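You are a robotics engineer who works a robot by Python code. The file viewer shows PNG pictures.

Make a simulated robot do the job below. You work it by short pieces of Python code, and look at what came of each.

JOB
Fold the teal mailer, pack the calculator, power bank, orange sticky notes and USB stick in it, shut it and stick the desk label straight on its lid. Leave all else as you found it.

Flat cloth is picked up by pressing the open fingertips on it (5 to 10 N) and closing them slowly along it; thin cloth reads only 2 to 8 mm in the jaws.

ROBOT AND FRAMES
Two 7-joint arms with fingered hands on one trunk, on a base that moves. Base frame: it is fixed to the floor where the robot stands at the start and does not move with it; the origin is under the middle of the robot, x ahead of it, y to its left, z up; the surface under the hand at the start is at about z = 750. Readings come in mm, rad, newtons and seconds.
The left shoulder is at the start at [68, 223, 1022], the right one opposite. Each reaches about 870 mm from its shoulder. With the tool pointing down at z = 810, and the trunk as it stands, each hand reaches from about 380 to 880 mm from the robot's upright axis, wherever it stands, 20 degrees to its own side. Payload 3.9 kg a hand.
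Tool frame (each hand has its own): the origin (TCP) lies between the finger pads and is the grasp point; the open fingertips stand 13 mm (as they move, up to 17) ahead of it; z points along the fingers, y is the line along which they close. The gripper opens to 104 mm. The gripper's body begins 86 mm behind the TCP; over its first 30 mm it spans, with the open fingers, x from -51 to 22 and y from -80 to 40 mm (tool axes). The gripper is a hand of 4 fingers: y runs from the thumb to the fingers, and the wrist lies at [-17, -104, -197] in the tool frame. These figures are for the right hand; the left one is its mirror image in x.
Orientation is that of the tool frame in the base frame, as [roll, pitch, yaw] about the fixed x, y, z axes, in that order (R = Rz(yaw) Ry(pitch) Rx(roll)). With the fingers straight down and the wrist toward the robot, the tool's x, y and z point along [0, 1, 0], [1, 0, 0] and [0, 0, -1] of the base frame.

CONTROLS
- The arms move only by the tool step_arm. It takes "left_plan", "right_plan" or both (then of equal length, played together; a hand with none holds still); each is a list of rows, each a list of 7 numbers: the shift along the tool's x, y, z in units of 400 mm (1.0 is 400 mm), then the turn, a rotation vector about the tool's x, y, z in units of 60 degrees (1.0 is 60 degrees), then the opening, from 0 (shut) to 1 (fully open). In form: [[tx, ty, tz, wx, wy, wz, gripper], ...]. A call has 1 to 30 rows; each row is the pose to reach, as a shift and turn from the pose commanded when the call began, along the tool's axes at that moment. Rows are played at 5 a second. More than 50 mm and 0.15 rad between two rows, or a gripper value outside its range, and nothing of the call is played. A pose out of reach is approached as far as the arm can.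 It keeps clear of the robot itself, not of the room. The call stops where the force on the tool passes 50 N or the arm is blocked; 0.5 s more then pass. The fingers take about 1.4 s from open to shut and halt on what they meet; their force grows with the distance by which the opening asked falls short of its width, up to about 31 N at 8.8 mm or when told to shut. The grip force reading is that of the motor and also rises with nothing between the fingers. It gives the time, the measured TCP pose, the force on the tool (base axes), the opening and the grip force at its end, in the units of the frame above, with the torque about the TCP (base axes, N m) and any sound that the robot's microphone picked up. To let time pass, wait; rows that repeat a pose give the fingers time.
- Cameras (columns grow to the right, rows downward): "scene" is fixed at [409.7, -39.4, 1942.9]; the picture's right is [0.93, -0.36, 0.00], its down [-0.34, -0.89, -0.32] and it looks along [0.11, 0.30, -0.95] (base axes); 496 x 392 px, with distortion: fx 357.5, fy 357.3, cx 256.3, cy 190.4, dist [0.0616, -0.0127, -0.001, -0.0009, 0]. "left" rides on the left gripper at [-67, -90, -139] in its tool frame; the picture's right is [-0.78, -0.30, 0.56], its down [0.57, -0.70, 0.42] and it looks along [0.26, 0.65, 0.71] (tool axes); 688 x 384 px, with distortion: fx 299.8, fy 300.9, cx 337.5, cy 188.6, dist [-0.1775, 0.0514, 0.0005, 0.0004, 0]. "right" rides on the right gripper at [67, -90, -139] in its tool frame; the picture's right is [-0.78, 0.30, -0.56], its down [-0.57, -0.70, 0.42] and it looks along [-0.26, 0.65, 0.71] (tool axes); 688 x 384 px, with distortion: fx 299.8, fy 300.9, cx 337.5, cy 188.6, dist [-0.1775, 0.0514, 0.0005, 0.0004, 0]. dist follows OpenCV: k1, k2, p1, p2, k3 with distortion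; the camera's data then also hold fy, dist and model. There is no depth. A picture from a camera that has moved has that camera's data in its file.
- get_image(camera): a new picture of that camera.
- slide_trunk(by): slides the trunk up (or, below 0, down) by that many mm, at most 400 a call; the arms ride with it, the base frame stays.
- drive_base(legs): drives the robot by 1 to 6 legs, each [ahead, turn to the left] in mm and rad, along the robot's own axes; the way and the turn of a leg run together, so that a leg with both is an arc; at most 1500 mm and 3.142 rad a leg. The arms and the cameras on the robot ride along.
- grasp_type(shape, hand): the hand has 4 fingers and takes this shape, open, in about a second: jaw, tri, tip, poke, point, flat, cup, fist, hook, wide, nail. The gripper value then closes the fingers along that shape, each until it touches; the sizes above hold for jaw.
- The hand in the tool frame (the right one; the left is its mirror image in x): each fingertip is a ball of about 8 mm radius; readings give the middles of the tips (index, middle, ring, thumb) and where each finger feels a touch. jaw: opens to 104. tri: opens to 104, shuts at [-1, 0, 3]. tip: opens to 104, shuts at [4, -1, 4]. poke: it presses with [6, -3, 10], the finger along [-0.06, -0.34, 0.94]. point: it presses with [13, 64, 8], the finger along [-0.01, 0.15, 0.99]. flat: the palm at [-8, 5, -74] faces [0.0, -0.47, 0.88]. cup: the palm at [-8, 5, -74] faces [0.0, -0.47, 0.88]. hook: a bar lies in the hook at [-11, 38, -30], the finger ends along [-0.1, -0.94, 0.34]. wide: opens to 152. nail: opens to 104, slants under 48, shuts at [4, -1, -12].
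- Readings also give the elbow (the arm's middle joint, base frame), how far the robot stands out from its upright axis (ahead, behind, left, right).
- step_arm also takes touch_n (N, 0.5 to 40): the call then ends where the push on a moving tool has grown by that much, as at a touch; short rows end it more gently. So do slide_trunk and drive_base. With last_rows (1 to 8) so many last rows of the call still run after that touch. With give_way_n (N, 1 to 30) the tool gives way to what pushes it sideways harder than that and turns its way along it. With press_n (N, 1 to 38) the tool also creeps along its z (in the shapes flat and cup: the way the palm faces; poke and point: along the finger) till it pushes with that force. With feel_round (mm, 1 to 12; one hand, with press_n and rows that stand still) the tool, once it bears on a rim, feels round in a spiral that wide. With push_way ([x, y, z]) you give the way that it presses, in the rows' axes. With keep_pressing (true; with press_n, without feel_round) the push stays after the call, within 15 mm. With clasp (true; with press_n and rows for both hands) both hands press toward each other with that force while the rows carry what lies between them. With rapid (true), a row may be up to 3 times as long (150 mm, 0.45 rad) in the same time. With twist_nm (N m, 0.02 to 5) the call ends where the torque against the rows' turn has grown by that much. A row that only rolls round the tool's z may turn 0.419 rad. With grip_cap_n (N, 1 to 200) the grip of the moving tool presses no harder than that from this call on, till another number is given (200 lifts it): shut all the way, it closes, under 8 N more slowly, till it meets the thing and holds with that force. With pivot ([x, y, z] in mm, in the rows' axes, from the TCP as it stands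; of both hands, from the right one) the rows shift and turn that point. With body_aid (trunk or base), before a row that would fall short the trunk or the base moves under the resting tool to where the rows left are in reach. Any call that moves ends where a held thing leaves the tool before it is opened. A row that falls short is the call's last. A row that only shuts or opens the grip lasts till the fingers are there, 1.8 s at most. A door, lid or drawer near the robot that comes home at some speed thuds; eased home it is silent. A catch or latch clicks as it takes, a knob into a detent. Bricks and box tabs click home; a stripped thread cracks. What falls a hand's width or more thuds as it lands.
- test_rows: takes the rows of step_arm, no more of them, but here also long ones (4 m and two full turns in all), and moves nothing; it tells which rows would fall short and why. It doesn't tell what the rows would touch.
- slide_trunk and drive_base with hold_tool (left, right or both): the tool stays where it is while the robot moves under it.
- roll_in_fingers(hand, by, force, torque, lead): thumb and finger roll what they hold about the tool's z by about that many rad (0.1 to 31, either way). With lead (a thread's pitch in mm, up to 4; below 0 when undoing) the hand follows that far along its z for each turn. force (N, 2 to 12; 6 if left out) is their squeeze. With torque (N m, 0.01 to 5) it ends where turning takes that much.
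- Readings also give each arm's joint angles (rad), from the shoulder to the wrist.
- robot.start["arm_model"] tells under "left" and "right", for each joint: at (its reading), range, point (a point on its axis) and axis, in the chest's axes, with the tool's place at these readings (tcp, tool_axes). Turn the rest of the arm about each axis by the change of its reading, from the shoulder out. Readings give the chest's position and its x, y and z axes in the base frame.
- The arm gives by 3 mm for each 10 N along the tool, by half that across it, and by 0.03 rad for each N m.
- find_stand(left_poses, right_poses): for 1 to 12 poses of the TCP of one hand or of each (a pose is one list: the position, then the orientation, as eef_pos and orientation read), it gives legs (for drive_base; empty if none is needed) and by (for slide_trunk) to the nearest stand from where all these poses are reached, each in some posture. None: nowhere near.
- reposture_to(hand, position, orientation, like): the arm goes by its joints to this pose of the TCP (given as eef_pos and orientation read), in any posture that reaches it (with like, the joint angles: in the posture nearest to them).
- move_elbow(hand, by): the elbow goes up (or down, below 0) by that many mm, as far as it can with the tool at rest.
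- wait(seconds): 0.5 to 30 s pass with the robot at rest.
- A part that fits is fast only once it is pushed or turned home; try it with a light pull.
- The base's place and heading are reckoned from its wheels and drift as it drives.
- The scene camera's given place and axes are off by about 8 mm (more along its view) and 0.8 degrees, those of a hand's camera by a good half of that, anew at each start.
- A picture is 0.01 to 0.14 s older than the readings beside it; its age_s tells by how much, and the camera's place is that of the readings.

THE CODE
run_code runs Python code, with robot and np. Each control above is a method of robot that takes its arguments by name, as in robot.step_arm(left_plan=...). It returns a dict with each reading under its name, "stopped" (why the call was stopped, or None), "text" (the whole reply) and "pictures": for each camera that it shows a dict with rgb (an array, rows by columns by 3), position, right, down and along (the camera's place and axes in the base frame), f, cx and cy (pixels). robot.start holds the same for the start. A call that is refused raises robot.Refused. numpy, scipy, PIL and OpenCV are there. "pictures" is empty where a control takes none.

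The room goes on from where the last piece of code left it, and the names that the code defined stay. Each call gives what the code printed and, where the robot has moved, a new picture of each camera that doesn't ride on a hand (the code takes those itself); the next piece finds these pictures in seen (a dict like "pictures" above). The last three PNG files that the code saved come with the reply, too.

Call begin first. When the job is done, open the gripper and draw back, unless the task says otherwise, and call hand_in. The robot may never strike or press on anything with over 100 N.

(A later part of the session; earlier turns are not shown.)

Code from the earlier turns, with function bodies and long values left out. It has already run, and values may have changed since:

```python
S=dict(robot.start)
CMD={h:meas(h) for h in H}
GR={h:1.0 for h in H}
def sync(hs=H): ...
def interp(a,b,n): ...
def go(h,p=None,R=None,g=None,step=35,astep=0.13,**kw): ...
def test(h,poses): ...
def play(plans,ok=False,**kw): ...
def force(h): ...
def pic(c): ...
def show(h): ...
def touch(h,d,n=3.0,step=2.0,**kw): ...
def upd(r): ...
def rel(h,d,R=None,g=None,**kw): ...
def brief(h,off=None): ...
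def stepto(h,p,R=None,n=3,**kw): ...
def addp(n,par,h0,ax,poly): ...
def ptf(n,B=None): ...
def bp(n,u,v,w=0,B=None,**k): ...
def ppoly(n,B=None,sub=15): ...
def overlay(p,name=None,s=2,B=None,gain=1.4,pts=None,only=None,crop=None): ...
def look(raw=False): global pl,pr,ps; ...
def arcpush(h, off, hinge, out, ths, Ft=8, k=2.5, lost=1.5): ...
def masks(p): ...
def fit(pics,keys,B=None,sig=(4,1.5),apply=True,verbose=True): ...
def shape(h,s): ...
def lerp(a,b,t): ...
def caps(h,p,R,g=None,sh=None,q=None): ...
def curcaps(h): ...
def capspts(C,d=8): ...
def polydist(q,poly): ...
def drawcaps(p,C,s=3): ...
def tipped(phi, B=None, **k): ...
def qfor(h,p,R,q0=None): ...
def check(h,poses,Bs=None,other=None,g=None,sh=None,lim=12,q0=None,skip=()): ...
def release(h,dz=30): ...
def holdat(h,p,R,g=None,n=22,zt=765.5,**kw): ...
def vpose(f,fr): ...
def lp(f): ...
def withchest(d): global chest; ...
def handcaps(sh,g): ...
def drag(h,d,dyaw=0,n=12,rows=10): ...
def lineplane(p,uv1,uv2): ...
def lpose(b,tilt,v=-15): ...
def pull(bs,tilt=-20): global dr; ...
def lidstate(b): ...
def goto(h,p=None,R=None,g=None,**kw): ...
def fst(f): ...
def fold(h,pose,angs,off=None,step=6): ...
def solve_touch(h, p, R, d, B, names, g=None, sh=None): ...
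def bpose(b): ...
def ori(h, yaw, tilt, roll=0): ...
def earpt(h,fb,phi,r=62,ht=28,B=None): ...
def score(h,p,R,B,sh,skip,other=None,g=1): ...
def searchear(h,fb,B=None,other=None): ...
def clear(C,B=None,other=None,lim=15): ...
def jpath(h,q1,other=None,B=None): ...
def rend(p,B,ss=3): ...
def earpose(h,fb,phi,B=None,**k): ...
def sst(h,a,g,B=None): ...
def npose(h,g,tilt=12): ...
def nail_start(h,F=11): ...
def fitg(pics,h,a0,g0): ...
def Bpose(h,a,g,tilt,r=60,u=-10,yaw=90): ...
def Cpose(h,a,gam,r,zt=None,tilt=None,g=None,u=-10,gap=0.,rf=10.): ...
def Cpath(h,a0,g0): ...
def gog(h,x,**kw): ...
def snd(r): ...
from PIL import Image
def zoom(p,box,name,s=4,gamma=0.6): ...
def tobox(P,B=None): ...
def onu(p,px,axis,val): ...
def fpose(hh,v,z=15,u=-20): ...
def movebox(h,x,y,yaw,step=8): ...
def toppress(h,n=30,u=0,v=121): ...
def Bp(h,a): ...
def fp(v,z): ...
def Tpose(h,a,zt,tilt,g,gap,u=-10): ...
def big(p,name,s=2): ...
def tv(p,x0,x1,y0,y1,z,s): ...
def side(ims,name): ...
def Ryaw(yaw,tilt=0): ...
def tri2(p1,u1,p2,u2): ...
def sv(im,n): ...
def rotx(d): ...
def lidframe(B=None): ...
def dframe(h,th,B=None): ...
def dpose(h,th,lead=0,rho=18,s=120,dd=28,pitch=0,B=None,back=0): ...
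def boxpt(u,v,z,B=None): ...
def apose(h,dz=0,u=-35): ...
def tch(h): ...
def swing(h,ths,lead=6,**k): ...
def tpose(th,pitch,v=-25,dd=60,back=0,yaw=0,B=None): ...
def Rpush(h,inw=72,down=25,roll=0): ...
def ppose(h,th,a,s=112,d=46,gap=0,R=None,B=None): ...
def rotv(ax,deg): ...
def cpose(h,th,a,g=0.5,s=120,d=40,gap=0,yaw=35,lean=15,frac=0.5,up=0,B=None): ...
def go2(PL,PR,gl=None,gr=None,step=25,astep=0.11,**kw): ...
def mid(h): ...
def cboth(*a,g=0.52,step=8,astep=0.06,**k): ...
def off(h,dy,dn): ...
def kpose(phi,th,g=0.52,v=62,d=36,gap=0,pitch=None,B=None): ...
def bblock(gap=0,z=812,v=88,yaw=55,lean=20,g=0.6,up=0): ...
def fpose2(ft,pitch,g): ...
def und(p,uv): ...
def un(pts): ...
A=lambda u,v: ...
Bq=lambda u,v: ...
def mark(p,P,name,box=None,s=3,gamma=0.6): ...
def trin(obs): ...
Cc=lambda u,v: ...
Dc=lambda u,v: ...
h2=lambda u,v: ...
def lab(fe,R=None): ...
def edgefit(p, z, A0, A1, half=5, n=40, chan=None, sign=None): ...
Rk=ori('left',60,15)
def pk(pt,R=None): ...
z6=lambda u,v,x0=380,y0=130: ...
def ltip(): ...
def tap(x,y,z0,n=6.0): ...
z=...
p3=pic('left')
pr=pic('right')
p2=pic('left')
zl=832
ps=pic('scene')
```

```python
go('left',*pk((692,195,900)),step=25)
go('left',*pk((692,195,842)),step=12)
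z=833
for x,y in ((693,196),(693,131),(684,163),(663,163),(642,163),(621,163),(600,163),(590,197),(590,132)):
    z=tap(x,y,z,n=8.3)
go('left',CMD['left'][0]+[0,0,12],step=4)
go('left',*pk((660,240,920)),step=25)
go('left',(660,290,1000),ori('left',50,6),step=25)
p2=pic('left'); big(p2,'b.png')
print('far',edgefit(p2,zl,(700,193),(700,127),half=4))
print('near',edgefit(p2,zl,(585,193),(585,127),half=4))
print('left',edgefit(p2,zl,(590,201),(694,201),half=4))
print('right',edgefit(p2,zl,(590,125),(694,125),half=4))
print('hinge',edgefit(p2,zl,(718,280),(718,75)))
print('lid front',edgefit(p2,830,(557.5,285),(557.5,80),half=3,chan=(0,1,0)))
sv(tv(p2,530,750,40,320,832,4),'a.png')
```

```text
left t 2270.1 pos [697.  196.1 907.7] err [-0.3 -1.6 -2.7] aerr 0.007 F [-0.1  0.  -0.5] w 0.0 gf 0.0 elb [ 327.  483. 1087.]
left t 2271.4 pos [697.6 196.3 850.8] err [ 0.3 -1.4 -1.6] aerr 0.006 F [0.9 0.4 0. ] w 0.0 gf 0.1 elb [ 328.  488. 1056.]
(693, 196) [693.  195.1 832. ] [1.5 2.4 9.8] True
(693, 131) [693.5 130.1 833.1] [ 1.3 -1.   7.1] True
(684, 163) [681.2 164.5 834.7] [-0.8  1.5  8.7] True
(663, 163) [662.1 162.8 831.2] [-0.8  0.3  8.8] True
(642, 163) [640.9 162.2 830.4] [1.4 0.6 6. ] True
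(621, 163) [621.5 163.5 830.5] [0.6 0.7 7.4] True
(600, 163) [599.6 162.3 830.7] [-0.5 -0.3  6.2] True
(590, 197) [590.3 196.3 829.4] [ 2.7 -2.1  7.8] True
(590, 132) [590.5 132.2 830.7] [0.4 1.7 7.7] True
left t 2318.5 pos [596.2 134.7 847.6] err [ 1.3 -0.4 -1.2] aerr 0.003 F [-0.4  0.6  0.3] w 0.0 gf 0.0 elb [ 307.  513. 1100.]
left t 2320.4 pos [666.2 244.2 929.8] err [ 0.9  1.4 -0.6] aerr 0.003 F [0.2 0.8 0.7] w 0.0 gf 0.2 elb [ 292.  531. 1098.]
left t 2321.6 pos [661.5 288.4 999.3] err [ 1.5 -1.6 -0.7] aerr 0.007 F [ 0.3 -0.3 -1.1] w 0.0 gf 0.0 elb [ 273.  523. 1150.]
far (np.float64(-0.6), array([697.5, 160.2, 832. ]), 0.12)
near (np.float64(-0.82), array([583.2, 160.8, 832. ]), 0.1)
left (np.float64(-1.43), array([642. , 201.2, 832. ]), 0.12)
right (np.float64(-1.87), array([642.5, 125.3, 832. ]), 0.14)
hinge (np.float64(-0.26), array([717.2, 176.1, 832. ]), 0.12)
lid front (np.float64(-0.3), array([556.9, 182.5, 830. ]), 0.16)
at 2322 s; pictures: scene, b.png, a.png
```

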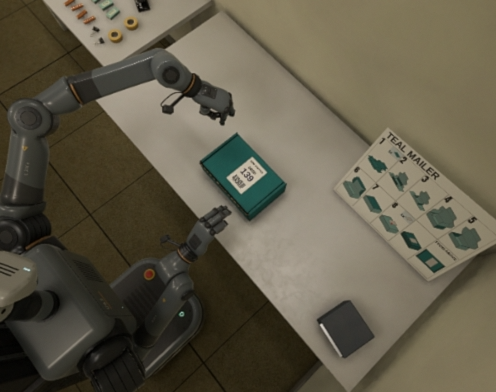

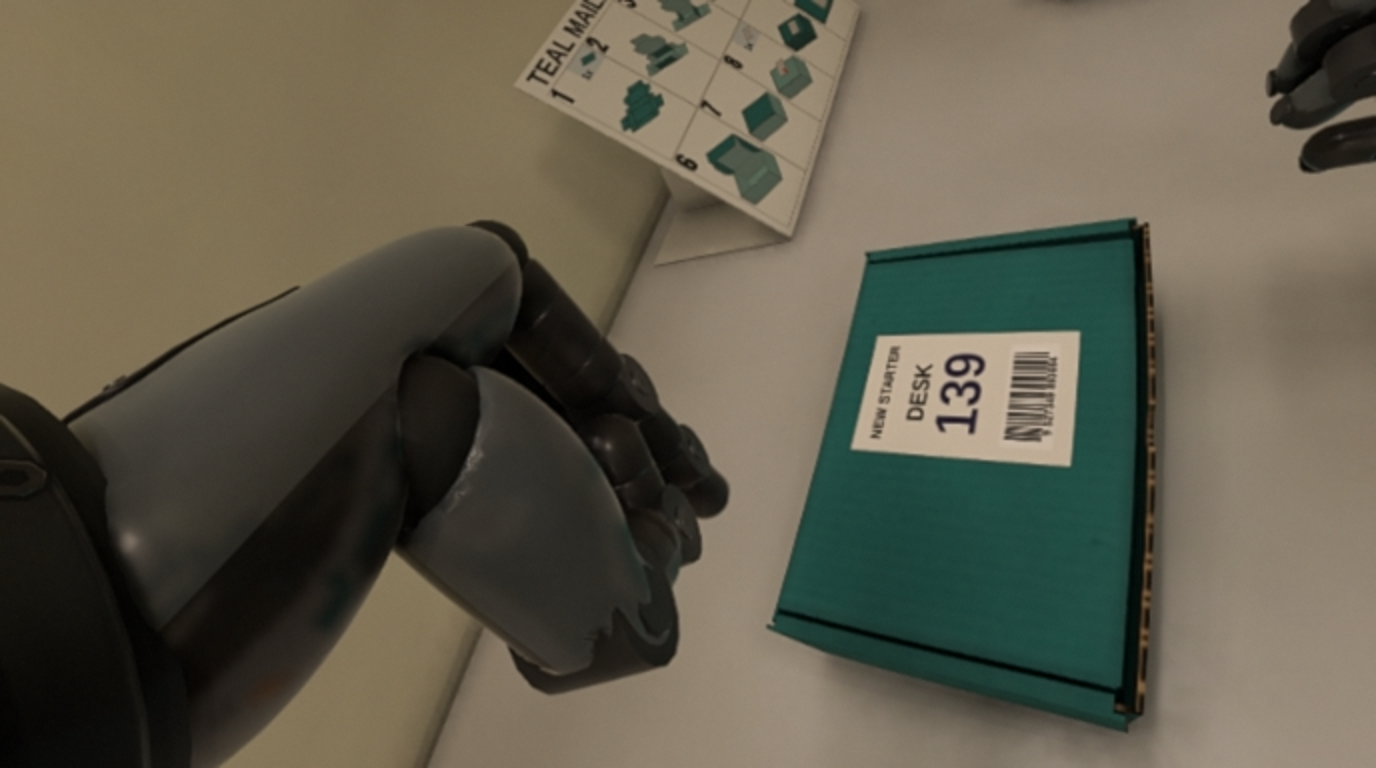

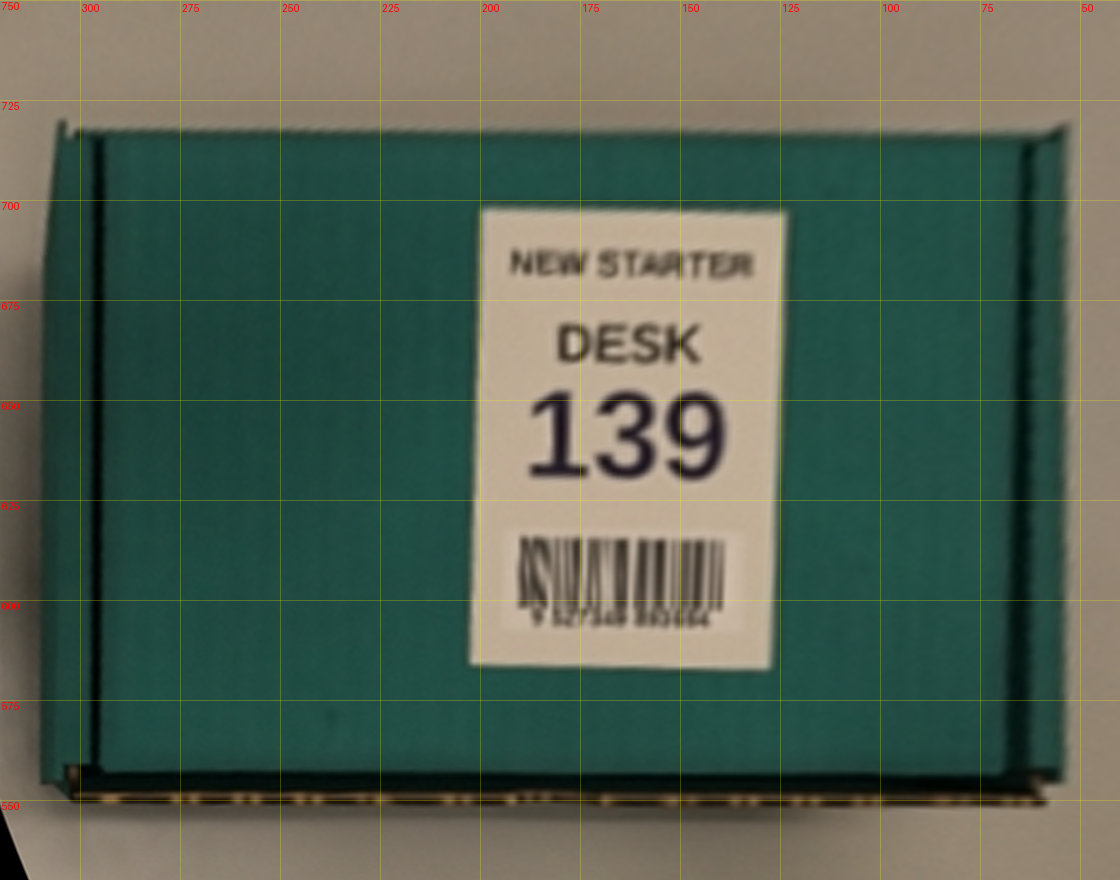

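```python
go('left',(580,400,1000),ori('left',60,20),step=25)
shape('left','jaw')
print(test('right',[(np.array([510,-30,935.]),Ryaw(0,72)),(np.array([500,-170,950.]),Ryaw(0,72))]))
go('right',(510,-30,935),Ryaw(0,72),step=20); print(S['right_joint angles'])
go('right',(500,-170,950),Ryaw(0,72),step=20); print(S['right_joint angles'])
shape('right','jaw'); sync()
print(S['left_grip_width'],S['right_grip_width'])
```

```text
left t 2323.4 pos [581.2 399.6 998. ] err [ 1.2 -0.4 -2. ] aerr 0.007 F [-1.  -0.5  0.3] w 0.0 gf 0.0 elb [ 178.  623. 1112.]
right hand would fall short: row 1, 2 (row 1: joint 4, 5, 7 at its end (1 is at the shoulder); short by 83.0 mm and 0.035 rad; another posture of the arm reaches the last pose; with body_aid the robot looks for a place from which the rows are in reach)
right fingertips at the last pose, as now bent (base frame): [[534.0, 26.0, 960.0], [541.0, 8.0, 960.0], [490.0, -31.0, 957.0], [527.0, 15.0, 930.0]]
right t 2325.5 pos [496.3  53.4 918.6] err [-13.7  83.4 -16.4] aerr 0.023 F [ 0.5 -0.8 -0.5] w 14.8 gf 0.1 elb [-12. -49. 711.]
[-0.328, -0.051, -0.251, 2.515, 2.831, 0.337, -2.991]
right t 2326.0 pos [499.8  45.9 917.1] err [ -0.2 215.9 -32.9] aerr 0.023 F [ 0.2 -0.8 -0.7] w 14.8 gf 0.1 elb [-11. -57. 713.]
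[-0.319, -0.023, -0.22, 2.515, 2.852, 0.342, -2.972]
102.4 94.8
at 2327 s; pictures: scene
```

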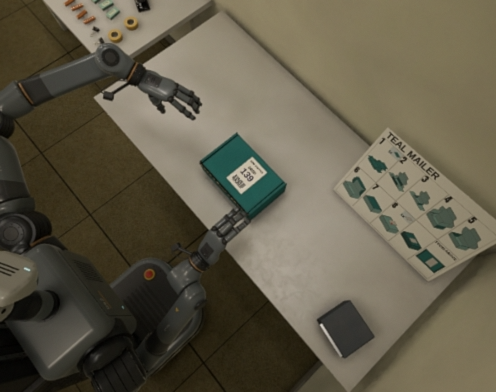

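```python
r=upd(robot.drive_base(legs=[[-110,0]])); print(r['stopped']); sync()
r=upd(robot.wait(seconds=10)); show('left'); show('right'); print(S.get('left_touch'),S.get('right_touch'),S['left_grip_width'],S['right_grip_width'])
pl=pic('left'); pr=pic('right'); ps=pic('scene')
big(pl,'a.png'); big(pr,'b.png')
p0=robot.start['pictures']['scene']['rgb']
side([Image.fromarray(p0).resize((992,784),Image.BICUBIC),Image.fromarray(ps['rgb']).resize((992,784),Image.BICUBIC)],'c.png')
```

```text
None
left t 2340.4 pos [473.5 395.1 998.7] err [-0.4 -0.9  1.3] aerr 0.002 F [-1.  -0.6  0.8] w 102.4 gf 0.1 elb [  69.  621. 1115.]
right t 2340.4 pos [391.8  43.7 917.3] err [-1.2  0.2  0. ] aerr 0.002 F [-0.1  0.5 -0.3] w 96.1 gf 0.0 elb [-122.  -58.  714.]
None None 102.4 96.1
at 2341 s; pictures: scene, a.png, b.png, c.png
```

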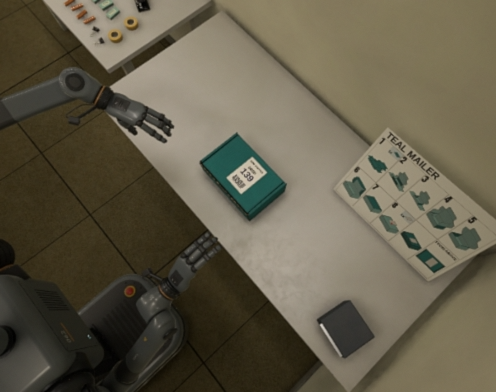

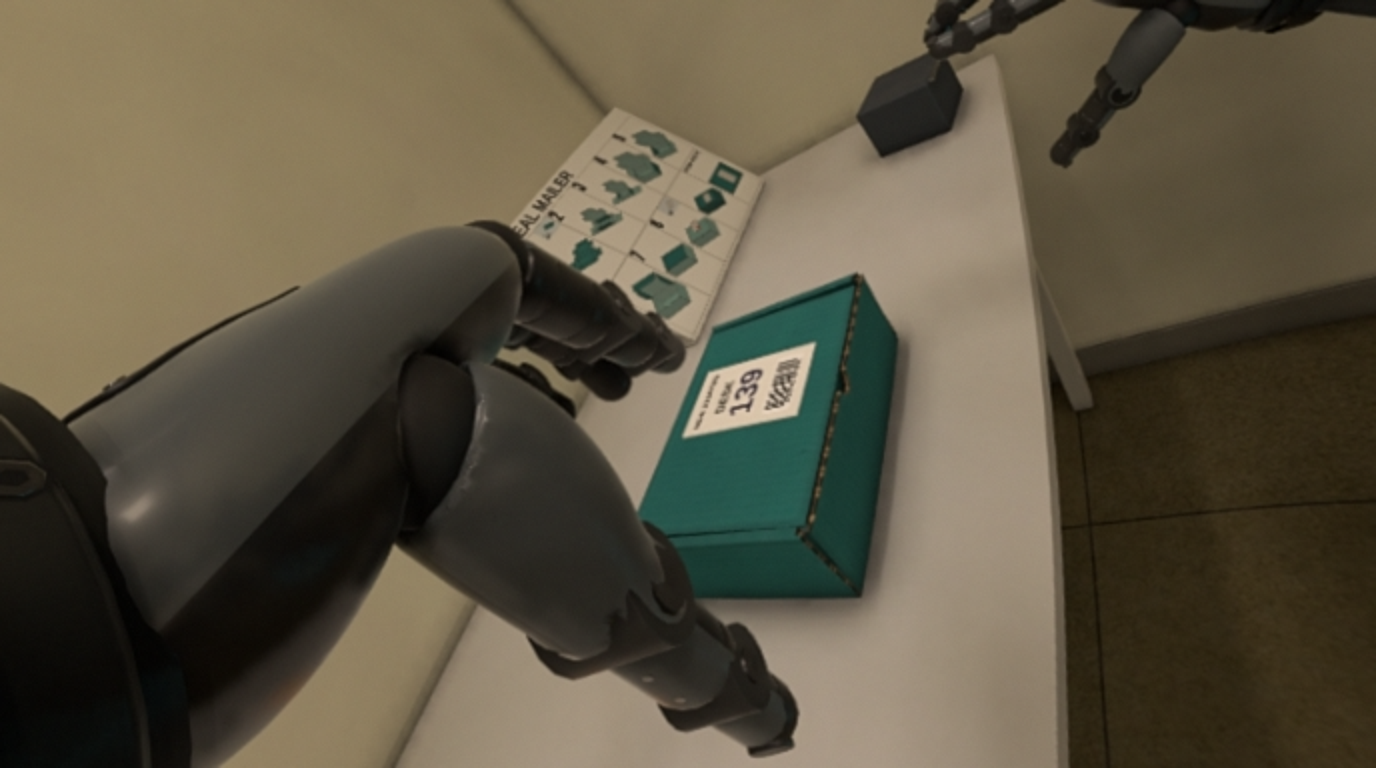

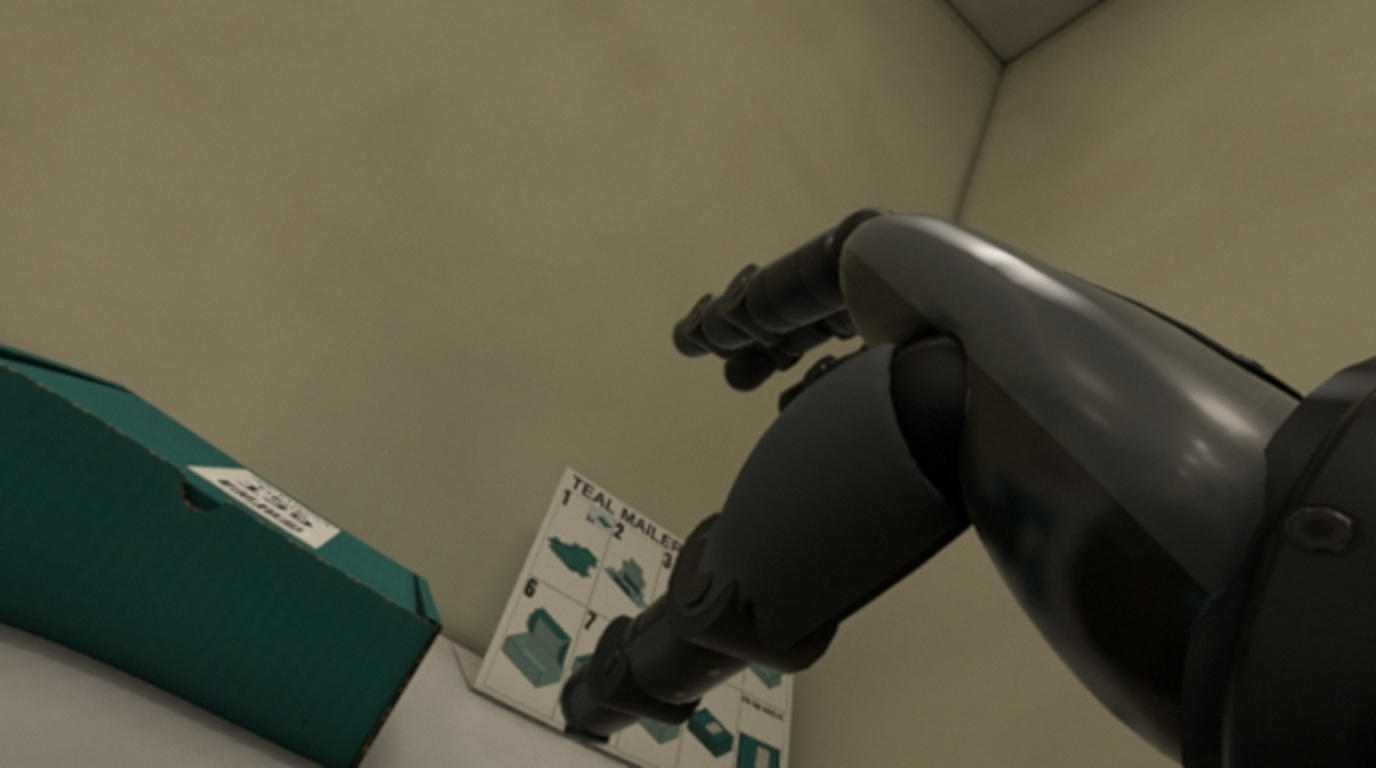

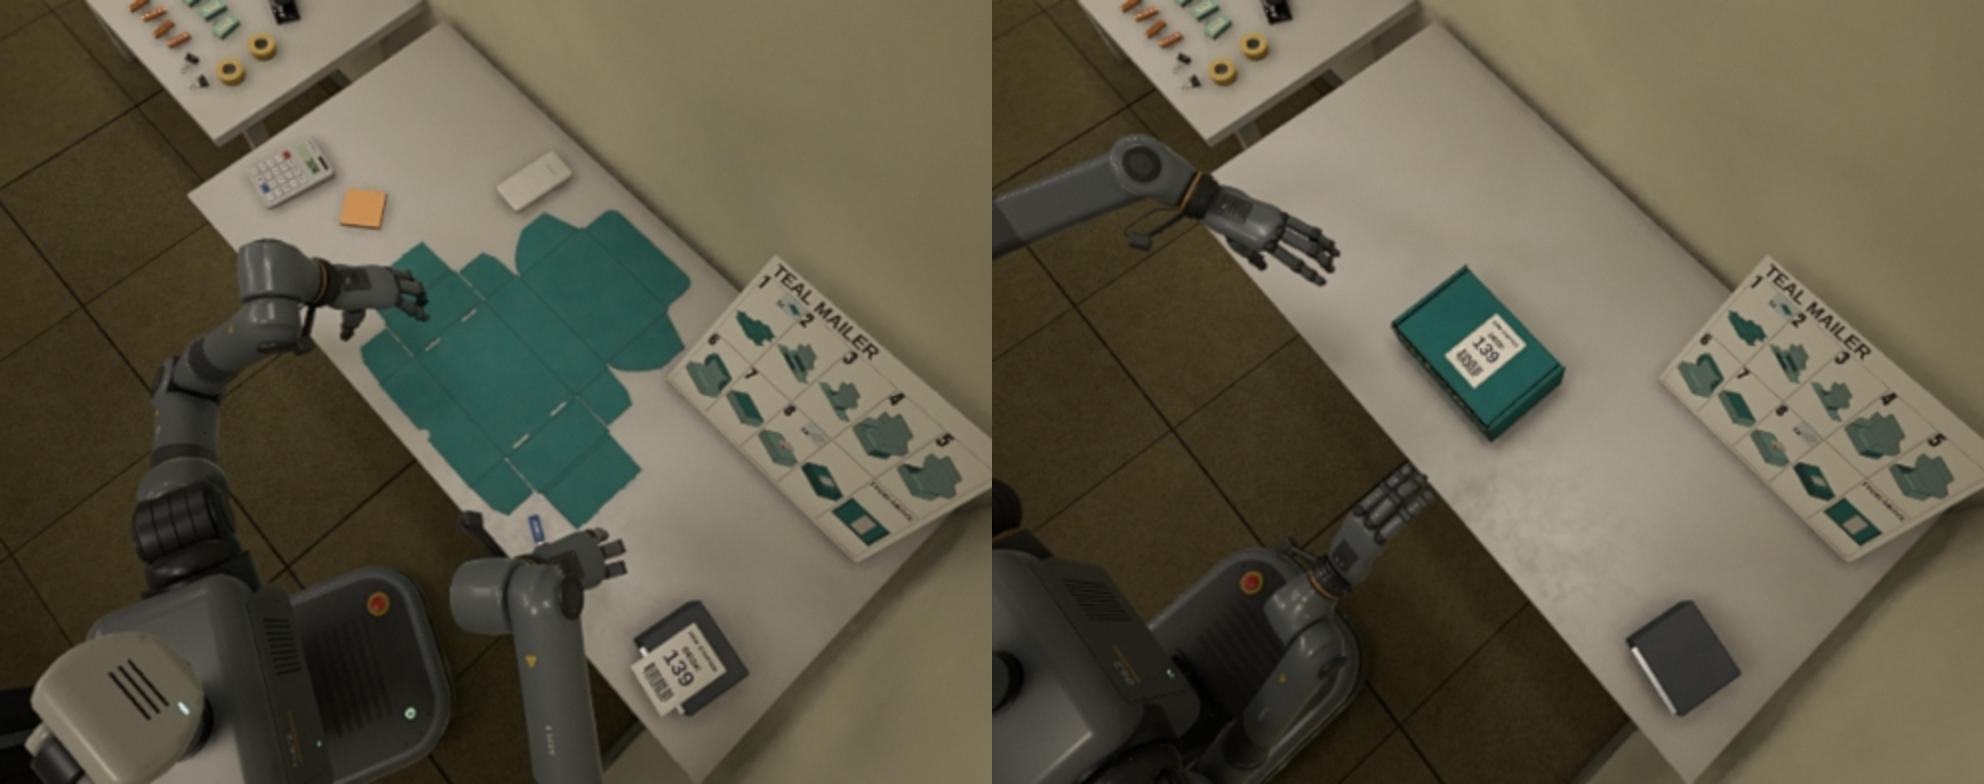

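Request:
hand_in()

```text
Handed in.
```

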